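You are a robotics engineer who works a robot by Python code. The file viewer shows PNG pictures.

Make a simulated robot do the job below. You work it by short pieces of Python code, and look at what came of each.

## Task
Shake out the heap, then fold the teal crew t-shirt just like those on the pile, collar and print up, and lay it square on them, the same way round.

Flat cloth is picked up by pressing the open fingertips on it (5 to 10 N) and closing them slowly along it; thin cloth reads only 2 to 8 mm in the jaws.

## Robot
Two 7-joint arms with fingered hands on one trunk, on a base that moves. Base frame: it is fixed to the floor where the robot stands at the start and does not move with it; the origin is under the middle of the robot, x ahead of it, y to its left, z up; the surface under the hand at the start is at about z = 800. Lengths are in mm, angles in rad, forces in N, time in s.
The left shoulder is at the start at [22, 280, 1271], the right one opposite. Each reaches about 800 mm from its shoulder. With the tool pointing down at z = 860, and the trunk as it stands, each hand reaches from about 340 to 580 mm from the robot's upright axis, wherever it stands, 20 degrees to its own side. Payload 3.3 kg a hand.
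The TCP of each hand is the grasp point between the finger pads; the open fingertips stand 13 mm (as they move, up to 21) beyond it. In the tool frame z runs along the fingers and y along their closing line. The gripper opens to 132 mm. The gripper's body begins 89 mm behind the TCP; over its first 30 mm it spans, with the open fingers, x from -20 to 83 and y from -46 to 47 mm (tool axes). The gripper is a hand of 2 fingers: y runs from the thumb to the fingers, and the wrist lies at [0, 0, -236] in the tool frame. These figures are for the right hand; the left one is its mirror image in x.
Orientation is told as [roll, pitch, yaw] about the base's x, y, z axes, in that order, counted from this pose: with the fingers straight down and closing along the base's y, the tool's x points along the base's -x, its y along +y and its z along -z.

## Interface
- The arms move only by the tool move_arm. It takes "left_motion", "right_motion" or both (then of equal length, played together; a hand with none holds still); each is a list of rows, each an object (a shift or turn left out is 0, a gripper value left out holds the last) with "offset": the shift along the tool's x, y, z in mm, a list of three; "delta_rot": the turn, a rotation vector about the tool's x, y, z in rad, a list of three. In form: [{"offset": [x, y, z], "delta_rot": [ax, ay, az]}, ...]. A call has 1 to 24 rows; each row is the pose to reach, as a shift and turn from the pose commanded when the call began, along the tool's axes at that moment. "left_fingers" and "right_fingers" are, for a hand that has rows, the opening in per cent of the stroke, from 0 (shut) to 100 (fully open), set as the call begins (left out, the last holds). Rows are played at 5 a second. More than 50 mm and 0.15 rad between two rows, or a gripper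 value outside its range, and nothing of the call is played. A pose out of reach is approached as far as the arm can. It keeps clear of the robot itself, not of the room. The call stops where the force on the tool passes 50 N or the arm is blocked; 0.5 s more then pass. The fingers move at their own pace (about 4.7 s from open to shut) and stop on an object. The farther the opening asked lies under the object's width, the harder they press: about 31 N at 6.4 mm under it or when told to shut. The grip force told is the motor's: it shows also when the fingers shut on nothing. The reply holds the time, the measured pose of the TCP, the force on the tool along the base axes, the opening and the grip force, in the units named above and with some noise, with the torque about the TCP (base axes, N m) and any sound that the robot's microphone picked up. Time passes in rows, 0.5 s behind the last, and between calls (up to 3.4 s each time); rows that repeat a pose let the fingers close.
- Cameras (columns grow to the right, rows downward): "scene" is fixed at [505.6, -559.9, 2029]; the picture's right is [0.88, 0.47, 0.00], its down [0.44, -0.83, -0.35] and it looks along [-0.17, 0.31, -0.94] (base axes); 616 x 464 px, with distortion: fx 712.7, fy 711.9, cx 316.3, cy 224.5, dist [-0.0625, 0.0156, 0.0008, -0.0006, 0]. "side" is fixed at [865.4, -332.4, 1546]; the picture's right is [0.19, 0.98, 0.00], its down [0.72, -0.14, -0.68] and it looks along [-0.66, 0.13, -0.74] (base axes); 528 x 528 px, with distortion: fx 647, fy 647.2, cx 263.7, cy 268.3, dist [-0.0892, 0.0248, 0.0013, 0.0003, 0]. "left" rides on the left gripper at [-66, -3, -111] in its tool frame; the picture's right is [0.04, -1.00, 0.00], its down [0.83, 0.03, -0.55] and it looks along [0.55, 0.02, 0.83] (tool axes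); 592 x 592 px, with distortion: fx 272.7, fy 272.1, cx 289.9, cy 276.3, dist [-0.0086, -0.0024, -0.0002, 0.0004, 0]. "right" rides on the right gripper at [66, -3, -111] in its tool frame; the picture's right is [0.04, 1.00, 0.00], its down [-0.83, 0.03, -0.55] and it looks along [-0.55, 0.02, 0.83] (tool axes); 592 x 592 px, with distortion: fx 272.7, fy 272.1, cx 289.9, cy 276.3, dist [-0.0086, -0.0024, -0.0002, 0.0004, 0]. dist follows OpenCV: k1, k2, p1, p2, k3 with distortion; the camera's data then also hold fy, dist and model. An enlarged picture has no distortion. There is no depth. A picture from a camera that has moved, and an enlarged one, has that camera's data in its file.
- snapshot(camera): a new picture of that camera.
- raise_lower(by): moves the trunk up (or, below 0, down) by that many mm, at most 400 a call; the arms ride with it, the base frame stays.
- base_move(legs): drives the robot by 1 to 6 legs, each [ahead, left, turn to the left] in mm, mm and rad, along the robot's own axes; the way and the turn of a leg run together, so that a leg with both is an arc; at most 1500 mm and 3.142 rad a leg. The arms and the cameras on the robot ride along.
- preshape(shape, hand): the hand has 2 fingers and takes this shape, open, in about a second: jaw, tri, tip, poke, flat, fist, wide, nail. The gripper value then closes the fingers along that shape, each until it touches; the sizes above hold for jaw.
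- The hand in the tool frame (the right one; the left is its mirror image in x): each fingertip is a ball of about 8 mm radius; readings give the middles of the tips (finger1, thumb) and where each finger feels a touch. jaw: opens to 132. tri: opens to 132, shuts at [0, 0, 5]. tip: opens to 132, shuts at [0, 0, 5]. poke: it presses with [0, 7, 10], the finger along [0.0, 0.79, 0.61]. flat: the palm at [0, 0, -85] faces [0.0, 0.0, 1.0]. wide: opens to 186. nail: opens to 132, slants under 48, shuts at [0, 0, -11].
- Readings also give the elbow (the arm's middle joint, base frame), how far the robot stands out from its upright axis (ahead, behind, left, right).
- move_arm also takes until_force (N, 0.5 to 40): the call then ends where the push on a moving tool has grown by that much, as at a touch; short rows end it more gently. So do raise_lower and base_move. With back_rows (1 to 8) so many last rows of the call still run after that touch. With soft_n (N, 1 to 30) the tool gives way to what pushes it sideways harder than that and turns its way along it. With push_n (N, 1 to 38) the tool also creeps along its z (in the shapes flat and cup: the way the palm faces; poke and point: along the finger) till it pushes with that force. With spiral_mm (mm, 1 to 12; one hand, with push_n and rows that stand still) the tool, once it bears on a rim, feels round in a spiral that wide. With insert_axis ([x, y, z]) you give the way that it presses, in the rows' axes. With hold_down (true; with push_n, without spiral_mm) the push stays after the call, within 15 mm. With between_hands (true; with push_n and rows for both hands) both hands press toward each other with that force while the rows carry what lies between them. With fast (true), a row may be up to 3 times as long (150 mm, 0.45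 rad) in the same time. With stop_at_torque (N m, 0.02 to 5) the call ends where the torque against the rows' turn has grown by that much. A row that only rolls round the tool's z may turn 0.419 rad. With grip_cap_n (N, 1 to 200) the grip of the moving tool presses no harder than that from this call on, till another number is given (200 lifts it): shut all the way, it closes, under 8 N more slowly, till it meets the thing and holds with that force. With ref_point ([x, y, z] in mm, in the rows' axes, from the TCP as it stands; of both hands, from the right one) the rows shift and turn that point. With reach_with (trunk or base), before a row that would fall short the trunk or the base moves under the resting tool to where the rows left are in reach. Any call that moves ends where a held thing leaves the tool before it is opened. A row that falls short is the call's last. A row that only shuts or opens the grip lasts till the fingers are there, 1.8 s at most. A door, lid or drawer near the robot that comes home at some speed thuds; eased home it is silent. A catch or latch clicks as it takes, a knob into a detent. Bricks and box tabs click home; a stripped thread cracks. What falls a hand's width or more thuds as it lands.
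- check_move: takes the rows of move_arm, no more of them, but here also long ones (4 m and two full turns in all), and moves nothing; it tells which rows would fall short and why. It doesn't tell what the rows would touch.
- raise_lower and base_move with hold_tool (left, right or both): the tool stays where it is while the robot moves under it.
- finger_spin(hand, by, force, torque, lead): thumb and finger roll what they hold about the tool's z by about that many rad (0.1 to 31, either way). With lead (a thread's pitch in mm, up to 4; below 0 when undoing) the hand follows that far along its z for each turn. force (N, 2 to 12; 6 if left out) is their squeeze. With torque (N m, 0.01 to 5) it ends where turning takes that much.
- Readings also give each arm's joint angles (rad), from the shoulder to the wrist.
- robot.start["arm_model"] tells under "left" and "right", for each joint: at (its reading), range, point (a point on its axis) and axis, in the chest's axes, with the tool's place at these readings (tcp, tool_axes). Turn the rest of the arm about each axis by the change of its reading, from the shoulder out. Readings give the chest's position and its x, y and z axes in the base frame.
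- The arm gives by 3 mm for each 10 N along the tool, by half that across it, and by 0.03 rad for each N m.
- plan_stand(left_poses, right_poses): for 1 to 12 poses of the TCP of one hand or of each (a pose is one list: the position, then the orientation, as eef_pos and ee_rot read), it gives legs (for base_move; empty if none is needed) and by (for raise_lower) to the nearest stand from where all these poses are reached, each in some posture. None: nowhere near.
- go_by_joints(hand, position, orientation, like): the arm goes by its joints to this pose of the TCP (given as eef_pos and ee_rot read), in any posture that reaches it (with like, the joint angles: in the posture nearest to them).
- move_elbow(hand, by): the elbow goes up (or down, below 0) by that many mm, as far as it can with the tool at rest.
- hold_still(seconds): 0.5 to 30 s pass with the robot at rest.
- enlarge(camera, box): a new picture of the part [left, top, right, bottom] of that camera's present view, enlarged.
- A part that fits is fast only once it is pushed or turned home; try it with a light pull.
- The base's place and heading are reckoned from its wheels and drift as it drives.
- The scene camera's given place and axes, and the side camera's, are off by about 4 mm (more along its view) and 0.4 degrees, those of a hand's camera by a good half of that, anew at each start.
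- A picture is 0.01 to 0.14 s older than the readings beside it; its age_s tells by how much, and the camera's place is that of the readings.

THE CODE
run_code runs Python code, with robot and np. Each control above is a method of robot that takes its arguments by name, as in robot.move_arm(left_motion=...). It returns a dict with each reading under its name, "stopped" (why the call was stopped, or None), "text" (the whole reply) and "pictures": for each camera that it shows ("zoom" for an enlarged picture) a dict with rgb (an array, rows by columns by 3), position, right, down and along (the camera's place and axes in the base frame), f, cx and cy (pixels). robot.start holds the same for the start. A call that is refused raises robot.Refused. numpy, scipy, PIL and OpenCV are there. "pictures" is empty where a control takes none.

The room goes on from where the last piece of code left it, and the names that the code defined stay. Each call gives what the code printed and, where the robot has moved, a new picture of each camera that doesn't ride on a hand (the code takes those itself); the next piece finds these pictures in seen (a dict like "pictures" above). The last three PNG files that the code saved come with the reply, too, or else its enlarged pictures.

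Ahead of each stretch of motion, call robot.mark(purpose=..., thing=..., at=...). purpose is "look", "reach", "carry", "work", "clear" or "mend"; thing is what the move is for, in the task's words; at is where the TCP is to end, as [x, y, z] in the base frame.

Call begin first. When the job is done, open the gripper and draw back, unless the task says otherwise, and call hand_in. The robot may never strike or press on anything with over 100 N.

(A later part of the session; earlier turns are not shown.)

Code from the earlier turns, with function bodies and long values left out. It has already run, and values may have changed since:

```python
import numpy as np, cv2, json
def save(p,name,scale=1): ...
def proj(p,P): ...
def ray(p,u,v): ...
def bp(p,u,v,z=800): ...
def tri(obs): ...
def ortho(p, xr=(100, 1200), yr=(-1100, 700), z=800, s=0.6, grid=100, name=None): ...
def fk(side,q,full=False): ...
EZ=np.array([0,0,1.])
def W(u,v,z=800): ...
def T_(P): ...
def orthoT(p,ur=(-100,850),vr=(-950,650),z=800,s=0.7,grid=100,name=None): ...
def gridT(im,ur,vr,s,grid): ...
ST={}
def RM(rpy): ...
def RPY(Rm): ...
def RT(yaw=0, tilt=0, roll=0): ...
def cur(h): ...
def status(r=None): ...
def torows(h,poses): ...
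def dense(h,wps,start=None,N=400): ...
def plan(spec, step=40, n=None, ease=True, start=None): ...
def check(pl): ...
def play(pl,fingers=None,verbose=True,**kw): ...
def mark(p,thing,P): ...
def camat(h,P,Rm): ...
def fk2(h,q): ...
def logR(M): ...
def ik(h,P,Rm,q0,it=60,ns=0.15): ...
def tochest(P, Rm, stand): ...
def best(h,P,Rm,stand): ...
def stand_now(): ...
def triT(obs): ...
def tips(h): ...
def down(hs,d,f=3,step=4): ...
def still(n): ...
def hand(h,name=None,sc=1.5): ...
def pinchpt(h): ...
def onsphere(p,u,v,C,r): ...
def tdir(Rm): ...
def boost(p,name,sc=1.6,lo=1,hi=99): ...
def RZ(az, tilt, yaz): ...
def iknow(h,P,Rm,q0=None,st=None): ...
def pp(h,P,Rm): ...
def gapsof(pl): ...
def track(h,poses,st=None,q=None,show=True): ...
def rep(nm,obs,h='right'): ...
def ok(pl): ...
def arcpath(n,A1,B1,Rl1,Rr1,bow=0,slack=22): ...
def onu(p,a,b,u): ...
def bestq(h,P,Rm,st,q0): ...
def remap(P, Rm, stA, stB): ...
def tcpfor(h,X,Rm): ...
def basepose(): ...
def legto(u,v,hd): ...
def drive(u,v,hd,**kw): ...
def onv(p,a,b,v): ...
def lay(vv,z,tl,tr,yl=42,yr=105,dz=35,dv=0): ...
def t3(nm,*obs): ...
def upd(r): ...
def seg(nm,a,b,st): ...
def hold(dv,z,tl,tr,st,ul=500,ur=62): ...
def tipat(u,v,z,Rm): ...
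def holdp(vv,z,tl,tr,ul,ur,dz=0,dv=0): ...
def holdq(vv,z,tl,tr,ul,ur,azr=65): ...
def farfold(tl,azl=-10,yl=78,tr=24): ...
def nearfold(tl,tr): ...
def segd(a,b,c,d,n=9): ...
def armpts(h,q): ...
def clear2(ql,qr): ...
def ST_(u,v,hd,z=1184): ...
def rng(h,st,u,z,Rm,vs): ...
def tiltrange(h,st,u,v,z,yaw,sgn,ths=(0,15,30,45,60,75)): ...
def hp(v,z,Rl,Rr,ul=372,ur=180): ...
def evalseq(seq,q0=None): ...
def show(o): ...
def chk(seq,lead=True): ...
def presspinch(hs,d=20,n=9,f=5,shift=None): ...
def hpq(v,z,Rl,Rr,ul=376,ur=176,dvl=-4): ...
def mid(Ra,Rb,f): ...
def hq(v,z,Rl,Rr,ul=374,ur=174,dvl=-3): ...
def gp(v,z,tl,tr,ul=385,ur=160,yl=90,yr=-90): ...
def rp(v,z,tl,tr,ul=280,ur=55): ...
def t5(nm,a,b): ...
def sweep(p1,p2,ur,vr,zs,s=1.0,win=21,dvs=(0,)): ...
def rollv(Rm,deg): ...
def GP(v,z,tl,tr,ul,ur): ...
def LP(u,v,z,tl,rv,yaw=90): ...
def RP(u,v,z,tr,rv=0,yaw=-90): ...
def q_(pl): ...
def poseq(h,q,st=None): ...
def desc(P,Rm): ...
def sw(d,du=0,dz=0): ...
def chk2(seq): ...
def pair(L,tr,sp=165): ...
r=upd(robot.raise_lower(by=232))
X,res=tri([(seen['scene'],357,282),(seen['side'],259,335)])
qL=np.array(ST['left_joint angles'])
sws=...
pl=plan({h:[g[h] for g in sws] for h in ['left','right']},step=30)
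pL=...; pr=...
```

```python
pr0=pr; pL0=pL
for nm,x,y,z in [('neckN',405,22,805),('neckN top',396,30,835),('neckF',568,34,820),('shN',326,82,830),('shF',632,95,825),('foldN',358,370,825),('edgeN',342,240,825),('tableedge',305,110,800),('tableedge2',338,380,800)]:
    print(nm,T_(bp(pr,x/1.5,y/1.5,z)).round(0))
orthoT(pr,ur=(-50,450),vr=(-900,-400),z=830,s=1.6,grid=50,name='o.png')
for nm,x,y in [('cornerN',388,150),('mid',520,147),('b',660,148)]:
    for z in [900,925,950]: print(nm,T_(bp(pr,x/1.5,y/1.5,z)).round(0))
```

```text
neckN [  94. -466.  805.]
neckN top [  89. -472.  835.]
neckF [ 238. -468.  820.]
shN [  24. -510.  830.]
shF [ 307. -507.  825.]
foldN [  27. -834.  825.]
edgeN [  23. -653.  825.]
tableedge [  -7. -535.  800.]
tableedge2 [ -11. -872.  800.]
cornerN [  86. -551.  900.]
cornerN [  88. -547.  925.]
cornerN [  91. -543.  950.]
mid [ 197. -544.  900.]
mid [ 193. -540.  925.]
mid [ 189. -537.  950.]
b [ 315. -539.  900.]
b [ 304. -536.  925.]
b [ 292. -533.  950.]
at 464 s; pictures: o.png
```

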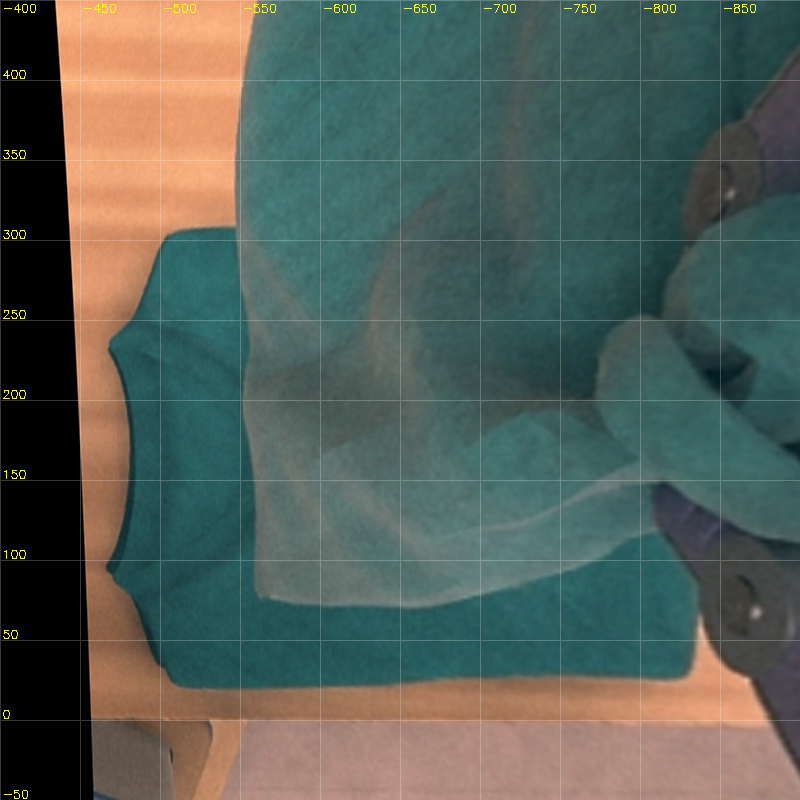

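```python
UL,UR=250,84
def G2(v,z,tl,tr): return GP(v,z,tl,tr,UL,UR)
SN=stand_now()
def tryit(S1b,S2b,cz1,cz2,trs=(-22,-25,-30,-32),tls=(-68,-72,-78,-80)):
    A=ST_(*S1b,1474); B=ST_(*S1b,cz1); C=ST_(*S2b,cz2); M=ST_(*((np.array(S1b)+S2b)/2),(cz1+cz2)/2)
    s=[(A,G2(-750,1207,-60,-15)),(A,G2(-828,1207,-62,-20)),(B,G2(-828,1128,-62,-20)),(B,G2(-800,1115,-62,-20)),(B,G2(-735,1055,-64,-20)),(B,G2(-670,1000,-66,-20)),
       (M,G2(-670,1000,-66,-20)),(C,G2(-670,1000,-66,-20)),(C,G2(-635,968,tls[0],trs[0])),(C,G2(-600,935,tls[1],trs[1])),(C,G2(-570,905,tls[2],trs[2])),(C,G2(-550,885,tls[3],trs[3])),(C,G2(-490,890,tls[2],trs[1]))]
    print(S1b,S2b,cz1,cz2,chk2(s)[:330])
for S2b in [(-220,-230,-33),(-200,-200,-35),(-220,-200,-38)]:
    for cz2 in [1395,1300]:
        tryit((-220,-385,-33),S2b,1395,cz2)
```

```text
(-220, -385, -33) (-220, -230, -33) 1395 1395 left hand would fall short: row 8, 9, 10, 11, 12, 13 (row 8: the arm is stretched; short by 65.0 mm and 0.0 rad; the last pose is in reach with the trunk moved by -100.0 mm; with reach_with the robot looks for a place from which the rows are in reach)
right hand would fall short: row 6, 11, 12, 13 (row 6: the arm would meet the 
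(-220, -385, -33) (-220, -230, -33) 1395 1300 left hand would fall short: row 8 (row 8: the arm is stretched; short by 9.0 mm and 0.0 rad; another posture of the arm reaches the last pose; with reach_with the robot looks for a place from which the rows are in reach)
right hand would fall short: row 6, 11, 12, 13 (row 6: the arm would meet the robot's body; short by 9.0 mm a
(-220, -385, -33) (-200, -200, -35) 1395 1395 left hand would fall short: row 8, 9, 10, 11, 12, 13 (row 8: the arm is stretched; short by 72.0 mm and 0.017 rad; the last pose is in reach with the trunk moved by -100.0 mm; with reach_with the robot looks for a place from which the rows are in reach)
right hand would fall short: row 6, 11, 13 (row 6: the arm would meet the ro
(-220, -385, -33) (-200, -200, -35) 1395 1300 left hand would fall short: row 8 (row 8: the arm is stretched; short by 23.0 mm and 0.0 rad; another posture of the arm reaches the last pose; with reach_with the robot looks for a place from which the rows are in reach)
right hand would fall short: row 6, 12, 13 (row 6: the arm would meet the robot's body; short by 9.0 mm and 
(-220, -385, -33) (-220, -200, -38) 1395 1395 left hand would fall short: row 8, 9, 10, 11, 12, 13 (row 8: the arm is stretched; short by 63.0 mm and 0.035 rad; the last pose is in reach with the trunk moved by -100.0 mm; with reach_with the robot looks for a place from which the rows are in reach)
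right hand would fall short: row 6, 10, 12, 13 (row 6: the arm would meet th
(-220, -385, -33) (-220, -200, -38) 1395 1300 left hand would fall short: row 8 (row 8: the arm is stretched; short by 12.0 mm and 0.0 rad; another posture of the arm reaches the last pose; with reach_with the robot looks for a place from which the rows are in reach)
right hand would fall short: row 6, 11, 12, 13 (row 6: the arm would meet the robot's body; short by 9.0 mm
at 464 s; pictures: scene, side
```

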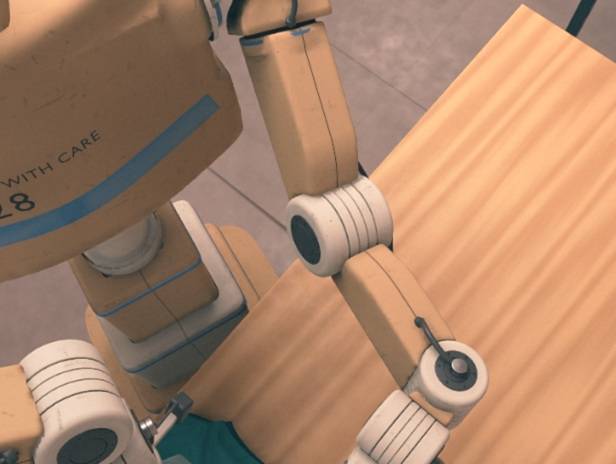

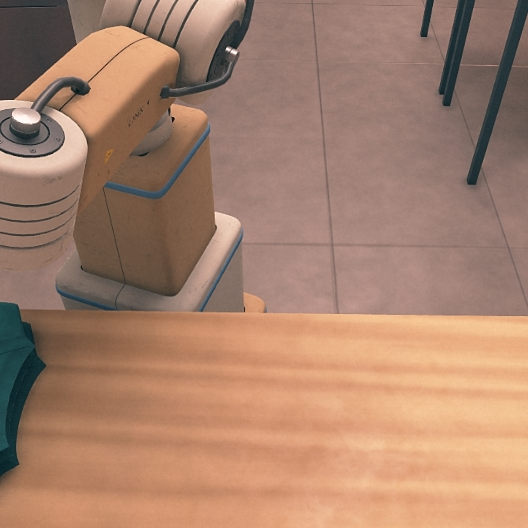

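```python
def tryit(S1b,S2b,cz1,cz2,trs=(-20,-25,-28,-28),tls=(-68,-72,-78,-80),t1=-14):
    A=ST_(*S1b,1474); B=ST_(*S1b,cz1); C=ST_(*S2b,cz2); M=ST_(*((np.array(S1b)+S2b)/2),(cz1+cz2)/2)
    s=[(A,G2(-750,1207,-60,-12)),(A,G2(-828,1207,-62,t1)),(B,G2(-828,1128,-62,t1)),(B,G2(-800,1115,-62,t1)),(B,G2(-735,1055,-64,t1)),(B,G2(-650,985,-66,t1)),
       (M,G2(-650,985,-66,t1)),(C,G2(-650,985,-66,t1)),(C,G2(-625,960,tls[0],trs[0])),(C,G2(-600,935,tls[1],trs[1])),(C,G2(-570,905,tls[2],trs[2])),(C,G2(-550,885,tls[3],trs[3])),(C,G2(-490,890,tls[2],-15))]
    t=chk2(s); print(S1b,S2b,cz1,cz2,' // '.join(l[:130] for l in t.split('\n')))
for S1b in [(-220,-385,-33),(-220,-400,-30)]:
  for S2b in [(-220,-230,-33),(-200,-210,-33),(-230,-260,-28)]:
    for cz1,cz2 in [(1395,1270),(1280,1280)]:
        tryit(S1b,S2b,cz1,cz2)
```

```text
(-220, -385, -33) (-220, -230, -33) 1395 1270 right hand would fall short: row 12, 13 (row 12: the arm would meet the robot's body; short by 26.0 mm and 0.0 rad; another postur
(-220, -385, -33) (-220, -230, -33) 1280 1280 right hand would fall short: row 11, 12, 13 (row 11: the arm would meet the robot's body; short by 11.0 mm and 0.017 rad; another 
(-220, -385, -33) (-200, -210, -33) 1395 1270 every row is in reach
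(-220, -385, -33) (-200, -210, -33) 1280 1280 every row is in reach
(-220, -385, -33) (-230, -260, -28) 1395 1270 right hand would fall short: row 12, 13 (row 12: the arm would meet the robot's body; short by 28.0 mm and 0.0 rad; another postur
(-220, -385, -33) (-230, -260, -28) 1280 1280 right hand would fall short: row 11, 12, 13 (row 11: the arm would meet the robot's body; short by 11.0 mm and 0.017 rad; another 
(-220, -400, -30) (-220, -230, -33) 1395 1270 left hand would fall short: row 2, 3 (row 2: the arm would meet the robot's body; short by 5.0 mm and 0.0 rad; another posture of  // right hand would fall short: row 11, 12, 13 (row 11: the arm would meet the robot's body; short by 9.0 mm and 0.017 rad; another p
(-220, -400, -30) (-220, -230, -33) 1280 1280 left hand would fall short: row 2 (row 2: the arm would meet the robot's body; short by 5.0 mm and 0.0 rad; another posture of the // right hand would fall short: row 11, 12, 13 (row 11: the arm would meet the robot's body; short by 17.0 mm and 0.017 rad; another 
(-220, -400, -30) (-200, -210, -33) 1395 1270 left hand would fall short: row 2, 3 (row 2: the arm would meet the robot's body; short by 5.0 mm and 0.0 rad; another posture of 
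(-220, -400, -30) (-200, -210, -33) 1280 1280 left hand would fall short: row 2 (row 2: the arm would meet the robot's body; short by 5.0 mm and 0.0 rad; another posture of the
(-220, -400, -30) (-230, -260, -28) 1395 1270 left hand would fall short: row 2, 3 (row 2: the arm would meet the robot's body; short by 5.0 mm and 0.0 rad; another posture of  // right hand would fall short: row 12, 13 (row 12: the arm would meet the robot's body; short by 28.0 mm and 0.0 rad; another postur
(-220, -400, -30) (-230, -260, -28) 1280 1280 left hand would fall short: row 2 (row 2: the arm would meet the robot's body; short by 5.0 mm and 0.0 rad; another posture of the // right hand would fall short: row 11, 12, 13 (row 11: the arm would meet the robot's body; short by 11.0 mm and 0.017 rad; another
at 464 s; pictures: scene, side
```

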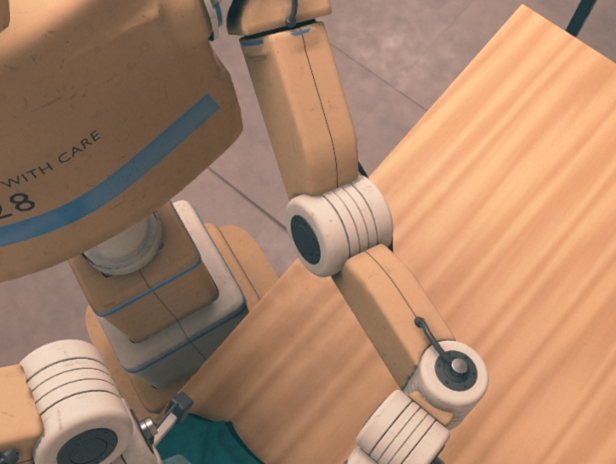

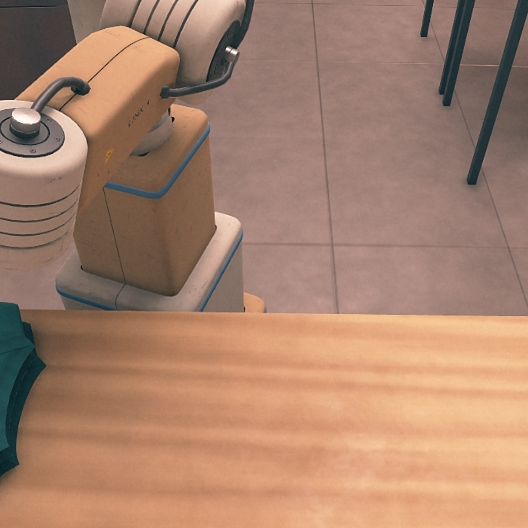

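```python
for nm,a,b in [('tan top',(203,262),(158,196)),('tan bottom',(221,297),(175,295)),('white',(248,298),(196,308))]:
    X,res=tri([(seen['scene'],*a),(seen['side'],*b)]); t=T_(X); d=t[:2]-np.array([-200+5,-362+7]); c,s=np.cos(np.radians(-20)),np.sin(np.radians(-20))
    loc=np.array([c*d[0]+s*d[1],-s*d[0]+c*d[1]]); print(nm,t.round(0),np.round(res,1),loc.round(0),'u at -33:',round(-195+loc[0]*np.cos(np.radians(33))+loc[1]*np.sin(np.radians(33))))
```

```text
tan top [ -64. -303.  973.] [1.7 1.7] [105.  94.] u at -33: -56
tan bottom [ -61. -302.  769.] [3.5 3.5] [107.  96.] u at -33: -53
white [ -21. -269.  782.] [8.6 8.6] [134. 141.] u at -33: -6
at 464 s; pictures: none, as the robot has not moved
```

```python
g=G2(-826,1207,-62,-14)
mark('carry','folded teal t-shirt',g['left'][0])
drive(-220,-385,-33); status()
pl=plan({h:[g[h]] for h in g},step=25)
if ok(pl):
    play(pl)
    pL=hand('left','l.png'); pr=hand('right','r.png')
```

```text
base [-220.1 -383.7  -32.7] None
left uvz [ 234.4 -697.6 1206.9] rpyT [-0.8 57.9 76.6] F [-1.4, 1.4, -0.3] gap 13.1 gf 31.1 q [0.862, -0.194, 0.215, 0.89, -1.279, -0.883, -1.51]
right uvz [  56.3 -659.5 1209.1] rpyT [  -0.2   -8.2 -102.5] F [1.3, -0.5, -0.9] gap 13.8 gf 30.8 q [1.957, -0.082, -1.969, 1.546, -1.295, 0.349, 2.8]
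t 465.2 stopped None base [23.8, -396.7, -0.775] chest [32.2, -398.0, 1474.7]
8 rows; left hand would fall short: row 7, 8 (row 7: the arm would meet the robot's body; short by 18.0 mm and 0.035 rad; the last pose is in reach with the trunk moved by -50.0 mm; with reach_with the robot looks for a place from which the rows are in reach)
left fingertips at the last pose, as now bent (base frame): [[382.0, -924.0, 1207.0], [404.0, -928.0, 1207.0]]
right fingertips at the last pose, as now bent (base frame): [[242.0, -896.0, 1206.0], [220.0, -891.0, 1208.0]]
at 465 s; pictures: scene, side
```

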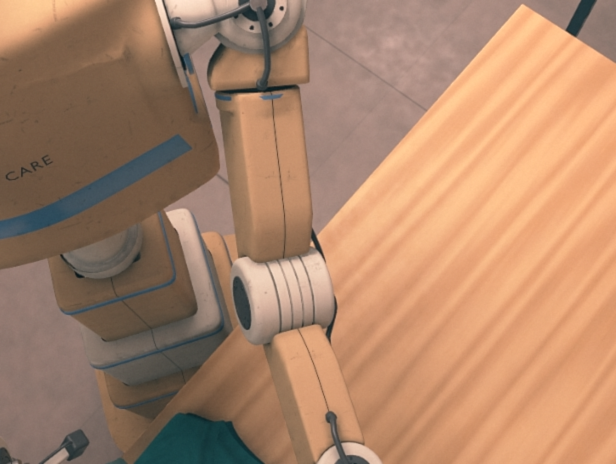

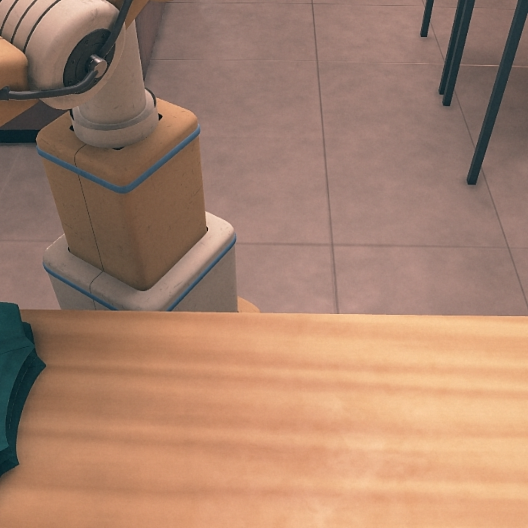

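```python
for tl,z,v in [(-52,1207,-826),(-70,1207,-826),(-78,1207,-826),(-62,1240,-826),(-70,1207,-815),(-62,1170,-826)]:
    g=G2(v,z,tl,-16); pl=plan({h:[g[h]] for h in g},step=25); print(tl,z,v,q_(pl))
print(ST['left_elbow'],T_(ST['left_elbow']))
```

```text
-52 1207 -826 8: left hand would fall short: row 7, 8 (row 7: the arm is stretched; short by 11.0 mm and 0.017 rad; no clear posture reaches the last pose from here; it does with the base
-70 1207 -826 8: left hand would fall short: row 8 (row 8: the arm is stretched; short by 6.0 mm and 0.017 rad; the last pose is in reach with the trunk moved by -50.0 mm; with reach_with
-78 1207 -826 8: left hand would fall short: row 8 (row 8: the arm is stretched; short by 9.0 mm and 0.017 rad; the last pose is in reach with the trunk moved by -50.0 mm; with reach_with
-62 1240 -826 8: every row is in reach
-70 1207 -815 8: every row is in reach
-62 1170 -826 8: left hand would fall short: row 6, 7, 8 (row 6: the arm would meet the robot's body; short by 8.0 mm and 0.017 rad; the last pose is in reach with the trunk moved by -100
[369.0, -411.0, 1310.0] [ 120.84995683 -327.94242768 1310.        ]
at 468 s; pictures: scene, side
```

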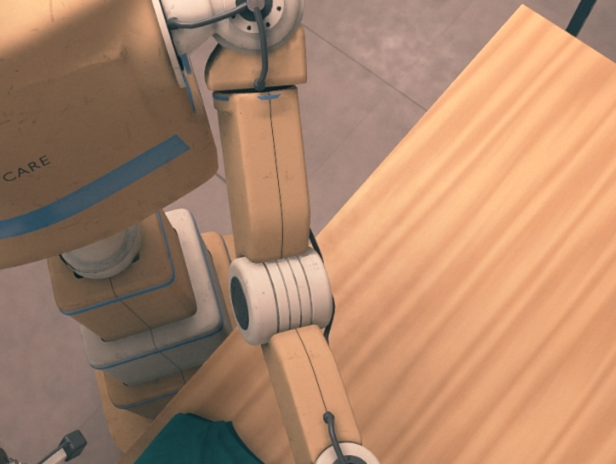

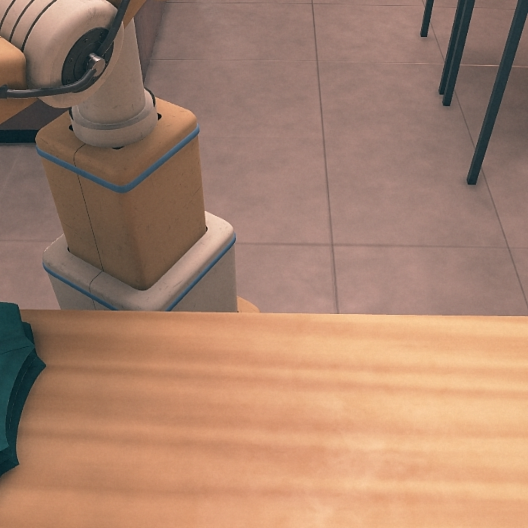

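```python
g=G2(-822,1220,-68,-17); pl=plan({h:[g[h]] for h in g},step=22)
if ok(pl):
    mark('carry','folded teal t-shirt',g['left'][0])
    play(pl)
    pL=hand('left','l.png'); pr=hand('right','r.png')
    orthoT(pr,ur=(-50,450),vr=(-1000,-500),z=830,s=1.6,grid=50,name='o.png')
```

```text
9 rows; every row is in reach
left fingertips at the last pose, as now bent (base frame): [[383.0, -920.0, 1220.0], [405.0, -924.0, 1220.0]]
right fingertips at the last pose, as now bent (base frame): [[242.0, -892.0, 1219.0], [221.0, -887.0, 1221.0]]
left uvz [ 252.5 -823.7 1220.7] rpyT [-0.8 67.7 89.2] F [-1.4, 1.6, -0.7] gap 13.1 gf 31.0 q [1.292, -0.175, -1.632, 0.452, -0.192, 0.297, -0.26]
right uvz [  71.1 -822.8 1222.1] rpyT [  0.  -17.1 -90.2] F [1.4, -0.2, -0.5] gap 13.8 gf 30.8 q [2.032, 0.051, -2.269, 1.401, -1.197, 0.335, 2.262]
t 472.7 stopped None base [23.9, -396.8, -0.775] chest [29.9, -401.1, 1474.2]
at 474 s; pictures: scene, side, l.png, r.png, o.png
```

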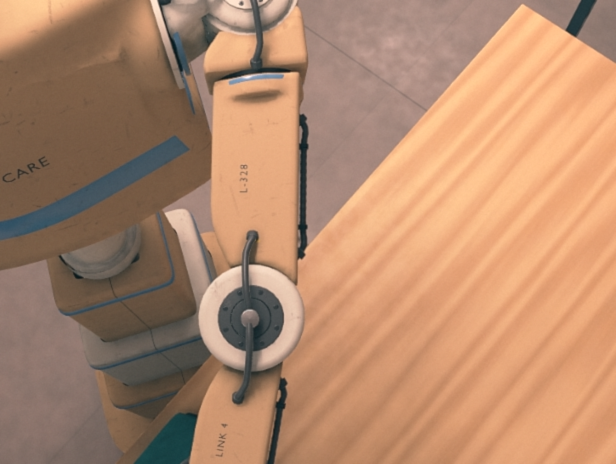

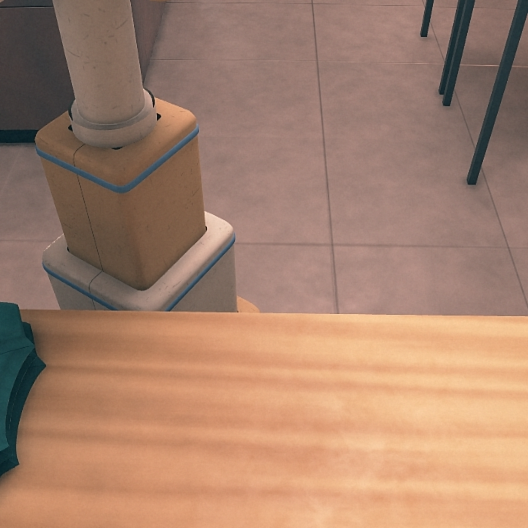

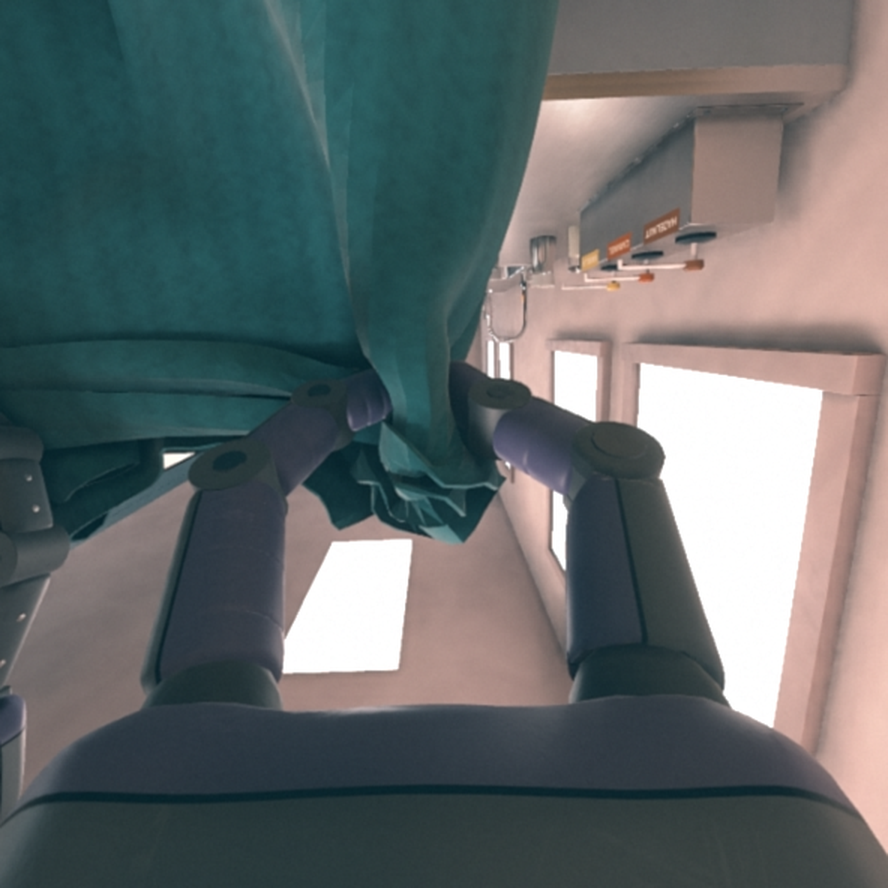

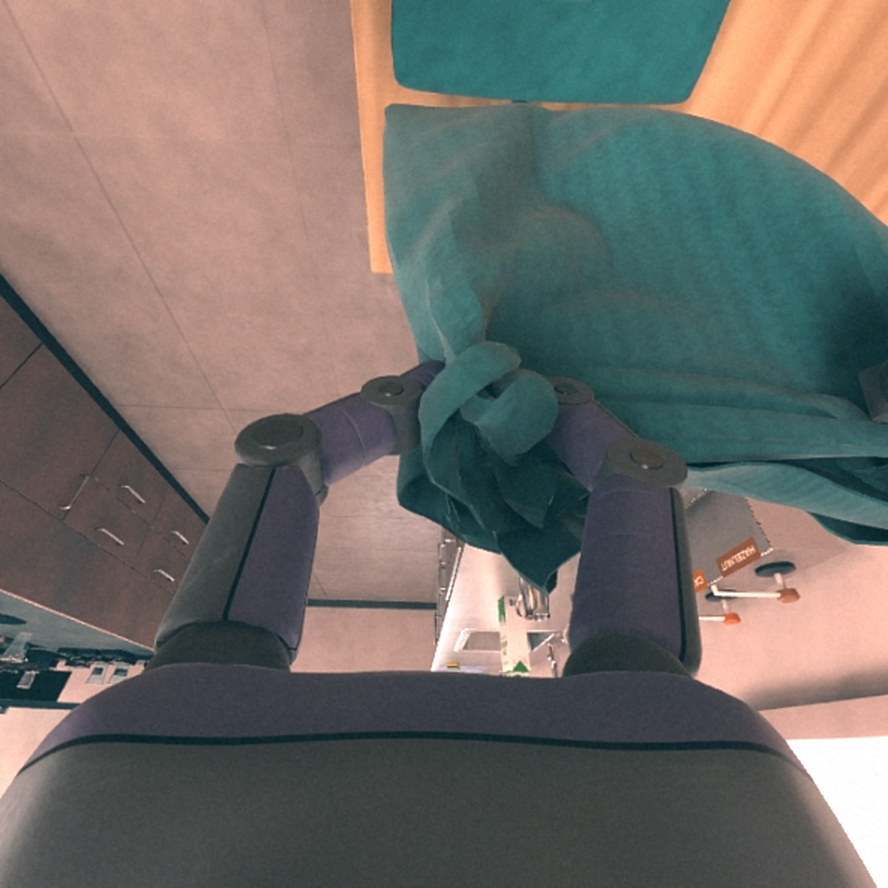

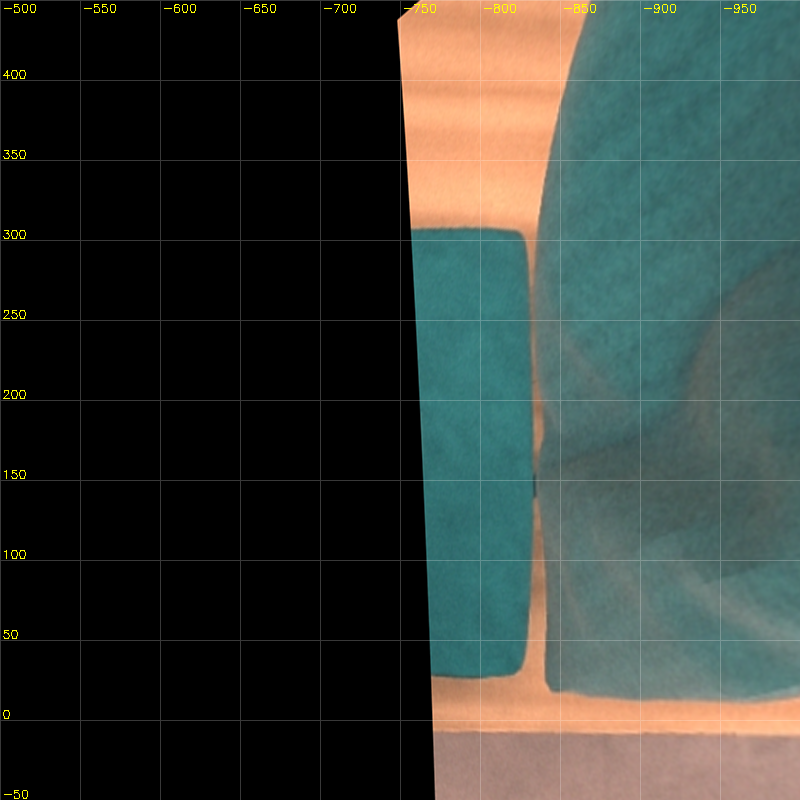

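```python
for nm,x,y in [('cornerN',387,106),('mid',520,104),('b',660,110)]:
    print(nm,[T_(bp(pr,x/1.5,y/1.5,z)).round(0) for z in [930,950,970]])
mark('carry','folded teal t-shirt',cur('left')[0]-EZ*100)
r=upd(robot.raise_lower(by=-100)); status()
pL=hand('left'); pr=hand('right','r.png')
orthoT(pr,ur=(-50,450),vr=(-1000,-500),z=835,s=1.6,grid=50,name='o.png')
```

```text
cornerN [array([  31., -819.,  930.]), array([  33., -814.,  950.]), array([  35., -809.,  970.])]
mid [array([ 132., -814.,  930.]), array([ 128., -809.,  950.]), array([ 125., -804.,  970.])]
b [array([ 239., -812.,  930.]), array([ 230., -808.,  950.]), array([ 221., -803.,  970.])]
left uvz [ 252.7 -823.7 1121.8] rpyT [-0.9 67.7 89.2] F [-1.0, 1.4, -0.5] gap 13.1 gf 31.6 q [1.271, -0.197, -1.456, 0.398, -0.298, 0.286, -0.445]
right uvz [  70.5 -823.3 1123.4] rpyT [  0.1 -17.1 -90.2] F [1.5, -0.6, -0.8] gap 13.8 gf 30.7 q [1.885, 0.129, -1.974, 1.314, -1.466, 0.136, 2.131]
t 475.5 stopped None base [23.9, -396.8, -0.775] chest [29.9, -401.0, 1374.9]
at 476 s; pictures: scene, side, r.png, o.png
```

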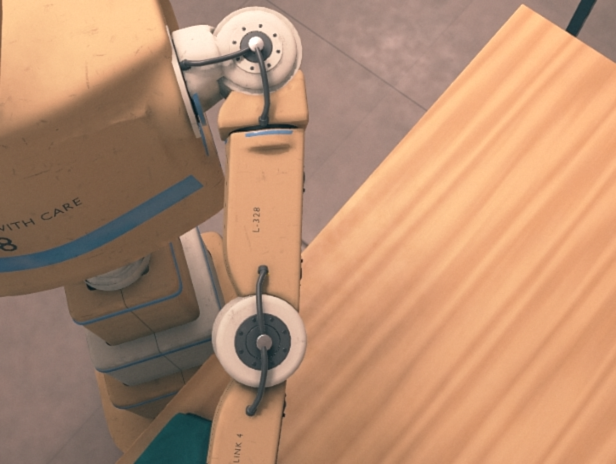

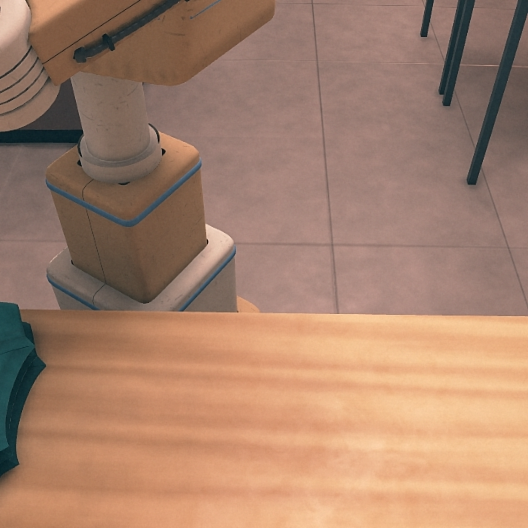

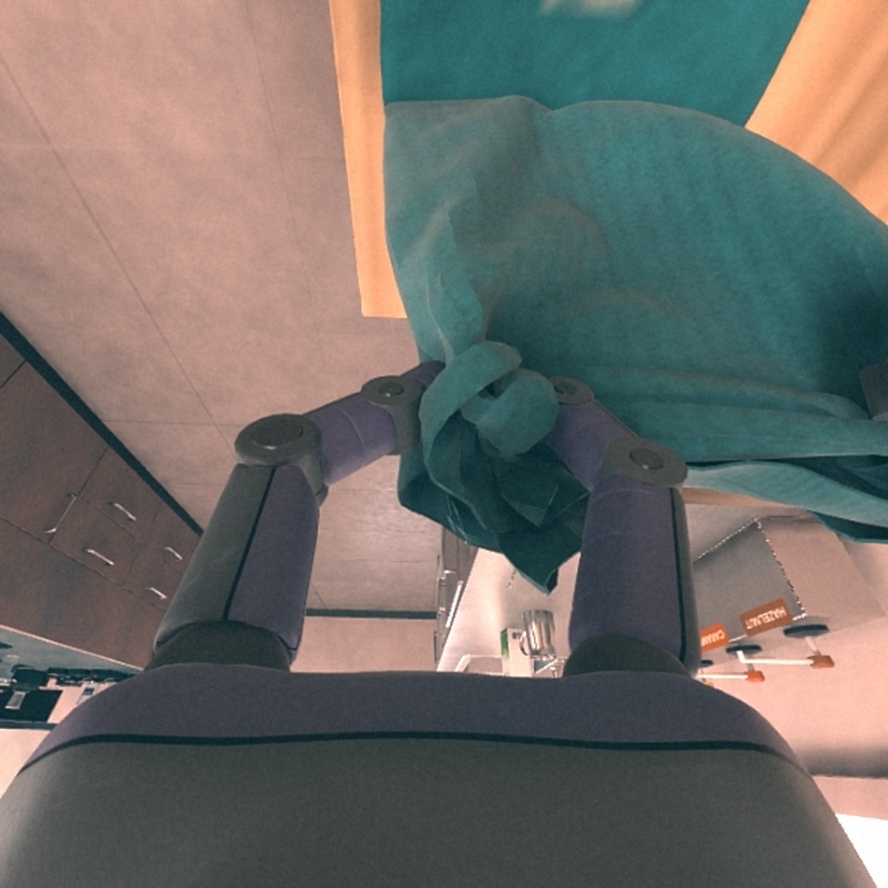

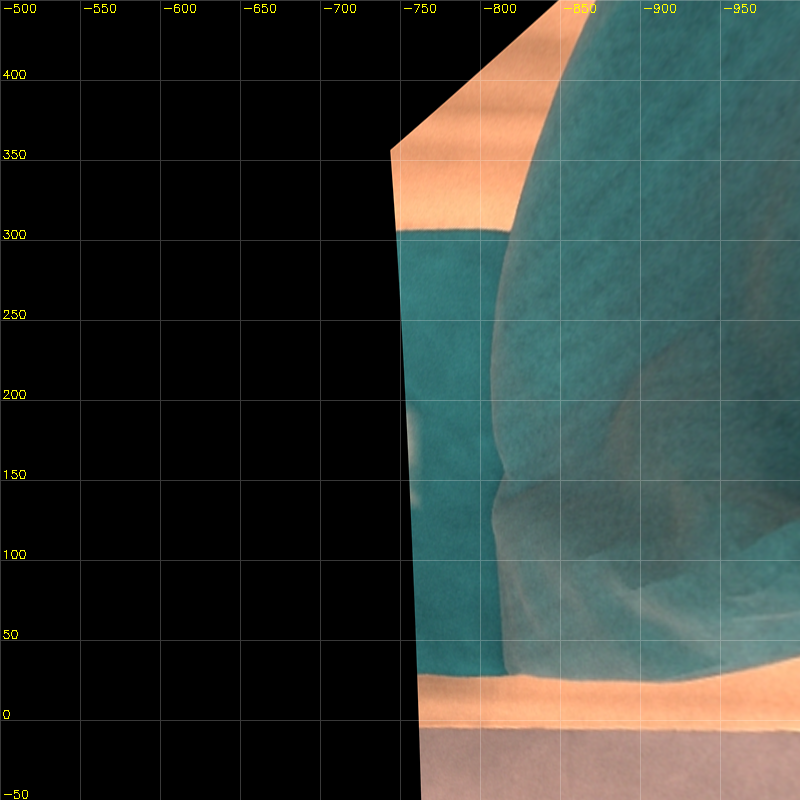

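```python
ws=[G2(-797,1103,-68,-17),G2(-735,1050,-68,-16),G2(-655,980,-70,-15)]
pl=plan({h:[g[h] for g in ws] for h in ['left','right']},step=16)
if ok(pl):
    mark('carry','folded teal t-shirt',pl['left'][-1][0])
    play(pl)
    pL=hand('left','l.png'); pr=hand('right','r.png')
    orthoT(pr,ur=(-50,450),vr=(-950,-450),z=850,s=1.6,grid=50,name='o.png')
```

```text
15 rows; every row is in reach
left fingertips at the last pose, as now bent (base frame): [[417.0, -752.0, 979.0], [439.0, -757.0, 979.0]]
right fingertips at the last pose, as now bent (base frame): [[277.0, -726.0, 979.0], [257.0, -721.0, 981.0]]
left uvz [ 250.9 -649.7  980.6] rpyT [ 1.  70.  90.8] F [-1.0, 1.4, -0.4] gap 13.1 gf 31.2 q [0.838, 0.394, -1.424, 1.1, -0.056, 0.215, -0.649]
right uvz [  71.7 -654.   983. ] rpyT [ -0.2 -15.1 -89.9] F [0.9, -0.5, -0.4] gap 13.8 gf 31.6 q [1.616, -0.281, -2.119, 1.26, -1.267, 0.059, 2.553]
t 480.5 stopped None base [23.9, -396.7, -0.775] chest [30.7, -399.0, 1374.8]
at 481 s; pictures: scene, side, l.png, r.png, o.png
```

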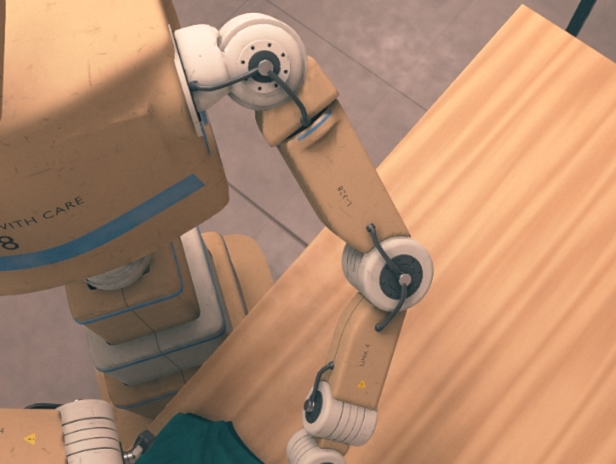

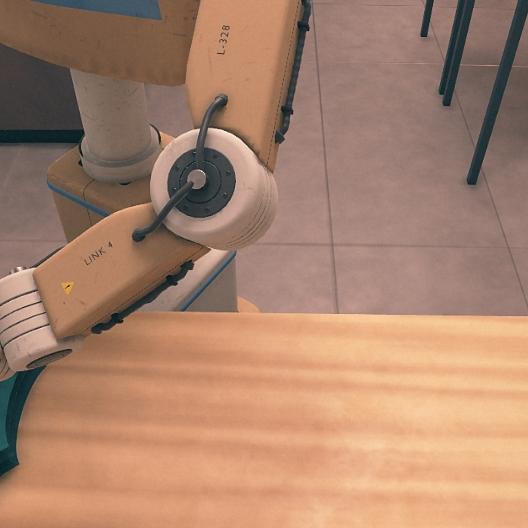

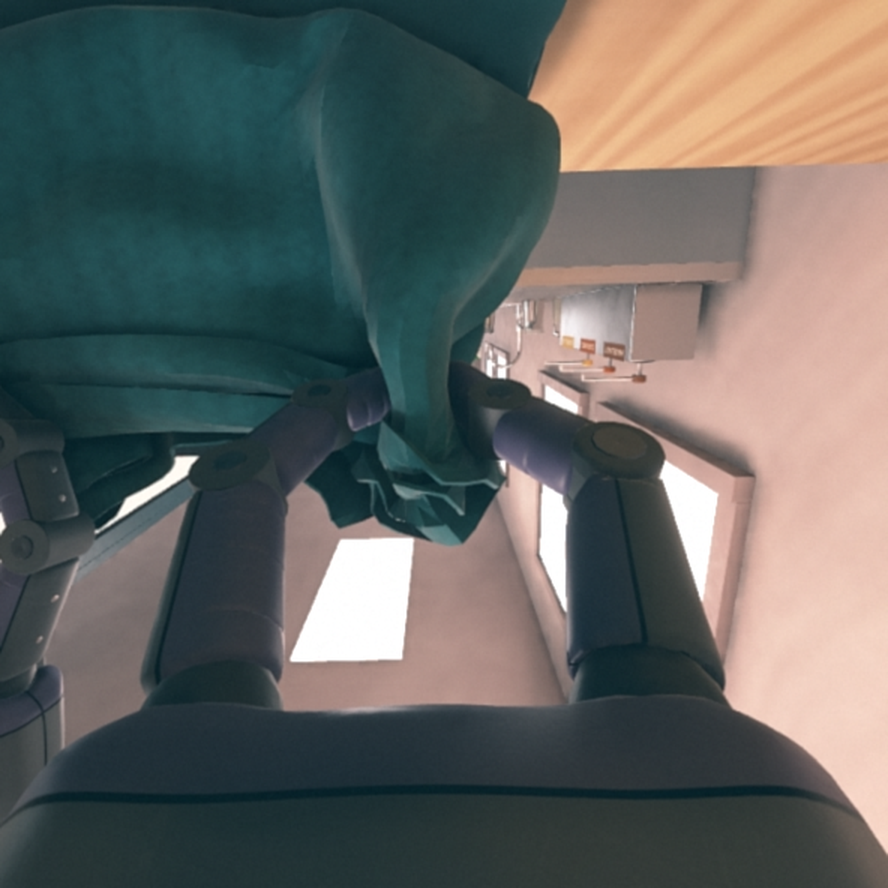

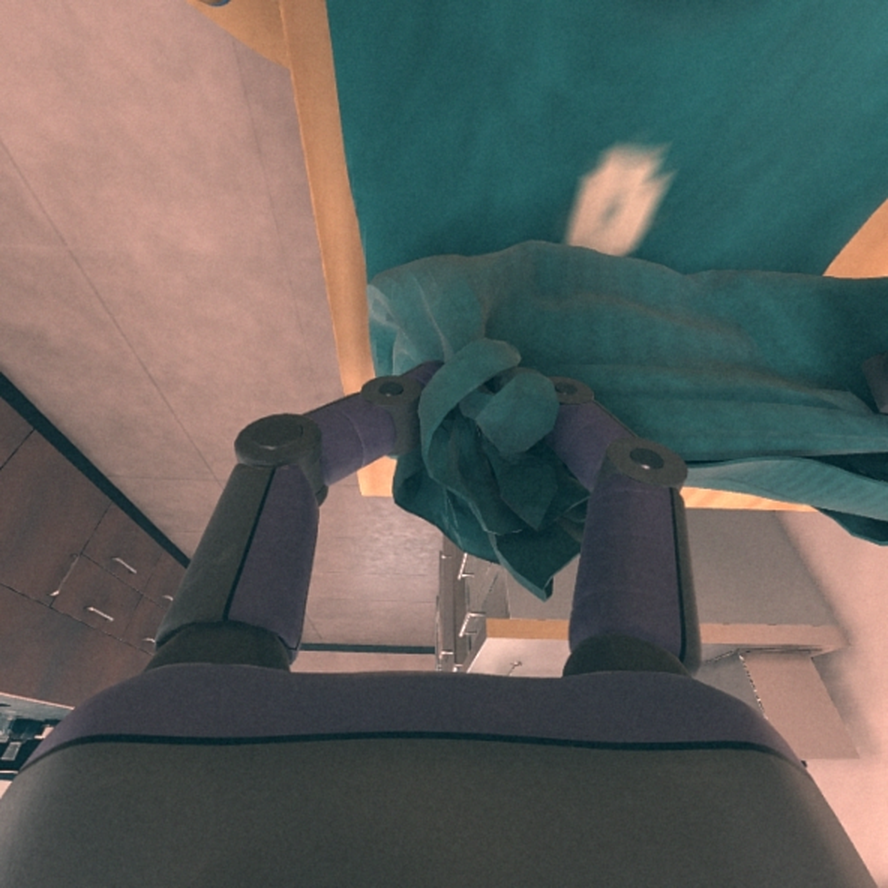

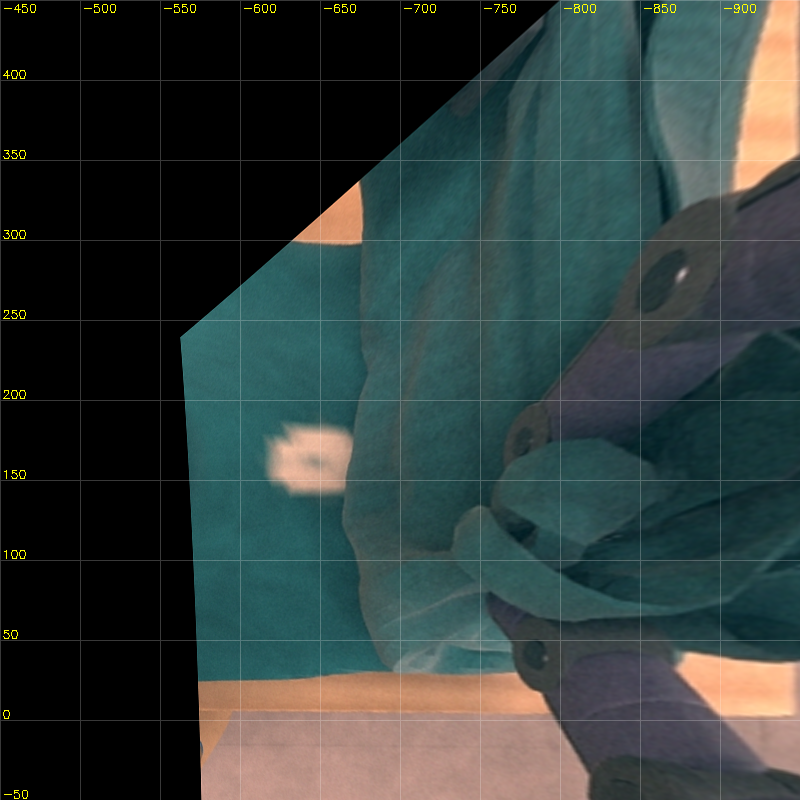

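```python
for z in [860,880,900]: print(T_(bp(pL,558/1.5,150/1.5,z)).round(0))
print('pile far edge',T_(bp(pL,545/1.5,40/1.5,825)).round(0))
SN=stand_now()
def tryit2(S2b,cz2,trs=(-20,-25,-28,-28),tls=(-72,-76,-80,-80),rv=0):
    L=(SN[0],SN[1],SN[2],cz2); C=ST_(*S2b,cz2); M=tuple((np.array(L)+np.array(C))/2)
    def G(v,z,tl,tr,k): return {'left':LP(UL,v,z,tl,0),'right':RP(UR,v,z,tr,rv*k)}
    s=[(L,G(-655,980,-70,-15,0)),(M,G(-655,980,-70,-15,0)),(C,G(-655,980,-70,-15,0)),(C,G(-625,955,tls[0],trs[0],.25)),(C,G(-595,930,tls[1],trs[1],.5)),(C,G(-565,905,tls[2],trs[2],.75)),(C,G(-545,888,tls[3],trs[3],1)),(C,G(-480,890,tls[2],-15,1))]
    t=chk2(s); print(S2b,cz2,trs[-1],rv,' // '.join(l[:120] for l in t.split('\n')))
for S2b in [(-210,-210,-33),(-210,-190,-36),(-205,-230,-30)]:
    for cz2 in [1290,1230]:
        tryit2(S2b,cz2); tryit2(S2b,cz2,trs=(-22,-30,-37,-42)); tryit2(S2b,cz2,trs=(-22,-30,-37,-42),rv=15)
```

```text
[ 327. -802.  860.]
[ 312. -744.  880.]
[ 297. -686.  900.]
pile far edge [ 309. -761.  825.]
(-210, -210, -33) 1290 -28 0 left hand would fall short: row 3 (row 3: the arm would meet the robot's body; short by 13.0 mm and 0.0 rad; another pos
(-210, -210, -33) 1290 -42 0 left hand would fall short: row 3 (row 3: the arm would meet the robot's body; short by 13.0 mm and 0.0 rad; another pos // right hand would fall short: row 6, 7, 8 (row 6: the arm would meet the robot's body; short by 20.0 mm and 0.07 rad; ano
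(-210, -210, -33) 1290 -42 15 left hand would fall short: row 3 (row 3: the arm would meet the robot's body; short by 13.0 mm and 0.0 rad; another pos // right hand would fall short: row 6, 7, 8 (row 6: the arm would meet the robot's body; short by 39.0 mm and 0.14 rad; no 
(-210, -210, -33) 1230 -28 0 every row is in reach
(-210, -210, -33) 1230 -42 0 right hand would fall short: row 6, 7, 8 (row 6: the arm would meet the robot's body; short by 20.0 mm and 0.07 rad; ano
(-210, -210, -33) 1230 -42 15 right hand would fall short: row 6, 7, 8 (row 6: the arm would meet the robot's body; short by 39.0 mm and 0.14 rad; no 
(-210, -190, -36) 1290 -28 0 left hand would fall short: row 3 (row 3: the arm is stretched; short by 15.0 mm and 0.0 rad; another posture of the arm
(-210, -190, -36) 1290 -42 0 left hand would fall short: row 3 (row 3: the arm is stretched; short by 15.0 mm and 0.0 rad; another posture of the arm // right hand would fall short: row 6, 7, 8 (row 6: the arm would meet the robot's body; short by 23.0 mm and 0.07 rad; ano
(-210, -190, -36) 1290 -42 15 left hand would fall short: row 3 (row 3: the arm is stretched; short by 15.0 mm and 0.0 rad; another posture of the arm // right hand would fall short: row 5, 6, 7, 8 (row 5: the arm would meet the robot's body; short by 6.0 mm and 0.017 rad; 
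(-210, -190, -36) 1230 -28 0 every row is in reach
(-210, -190, -36) 1230 -42 0 right hand would fall short: row 6, 7, 8 (row 6: the arm would meet the robot's body; short by 20.0 mm and 0.07 rad; ano
(-210, -190, -36) 1230 -42 15 right hand would fall short: row 6, 7, 8 (row 6: the arm would meet the robot's body; short by 39.0 mm and 0.14 rad; no 
(-205, -230, -30) 1290 -28 0 left hand would fall short: row 3 (row 3: the arm is stretched; short by 7.0 mm and 0.0 rad; another posture of the arm 
(-205, -230, -30) 1290 -42 0 left hand would fall short: row 3 (row 3: the arm is stretched; short by 7.0 mm and 0.0 rad; another posture of the arm  // right hand would fall short: row 6, 7, 8 (row 6: the arm would meet the robot's body; short by 20.0 mm and 0.07 rad; ano
(-205, -230, -30) 1290 -42 15 left hand would fall short: row 3 (row 3: the arm is stretched; short by 7.0 mm and 0.0 rad; another posture of the arm  // right hand would fall short: row 6, 7, 8 (row 6: the arm would meet the robot's body; short by 36.0 mm and 0.122 rad; th
(-205, -230, -30) 1230 -28 0 every row is in reach
(-205, -230, -30) 1230 -42 0 right hand would fall short: row 6, 7, 8 (row 6: the arm would meet the robot's body; short by 20.0 mm and 0.07 rad; ano
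(-205, -230, -30) 1230 -42 15 right hand would fall short: row 6, 7, 8 (row 6: the arm would meet the robot's body; short by 29.0 mm and 0.105 rad; th
at 481 s; pictures: scene, side
```

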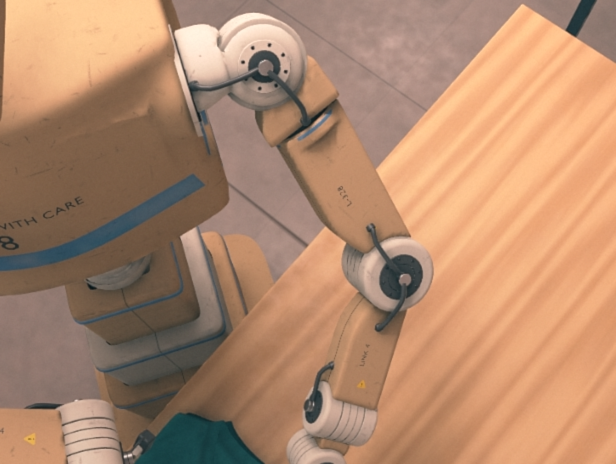

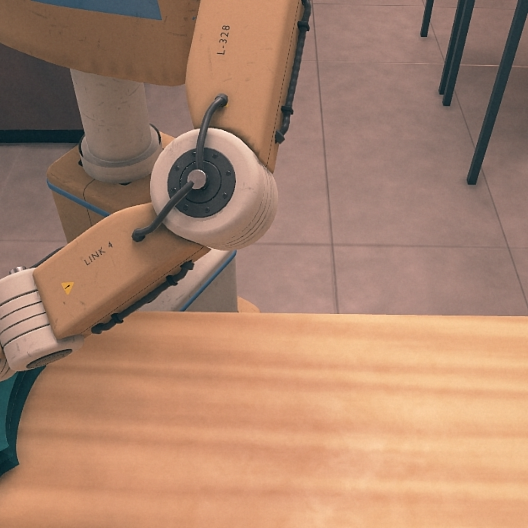

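```python
for rv in [-12,-22]:
    for trs in [(-22,-30,-37,-42),(-25,-35,-45,-52)]:
        tryit2((-210,-225,-32),1240,trs=trs,rv=rv)
```

```text
(-210, -225, -32) 1240 -42 -12 right hand would fall short: row 6, 7, 8 (row 6: the arm would meet the robot's body; short by 9.0 mm and 0.035 rad; ano
(-210, -225, -32) 1240 -52 -12 right hand would fall short: row 6, 7, 8 (row 6: the arm would meet the robot's body; short by 30.0 mm and 0.14 rad; ano
(-210, -225, -32) 1240 -42 -22 right hand would fall short: row 6, 7, 8 (row 6: joint 5, 7 at its end (1 is at the shoulder); short by 15.0 mm and 0.07
(-210, -225, -32) 1240 -52 -22 right hand would fall short: row 6, 7, 8 (row 6: joint 5, 7 at its end (1 is at the shoulder); short by 27.0 mm and 0.14
at 481 s; pictures: scene, side
```

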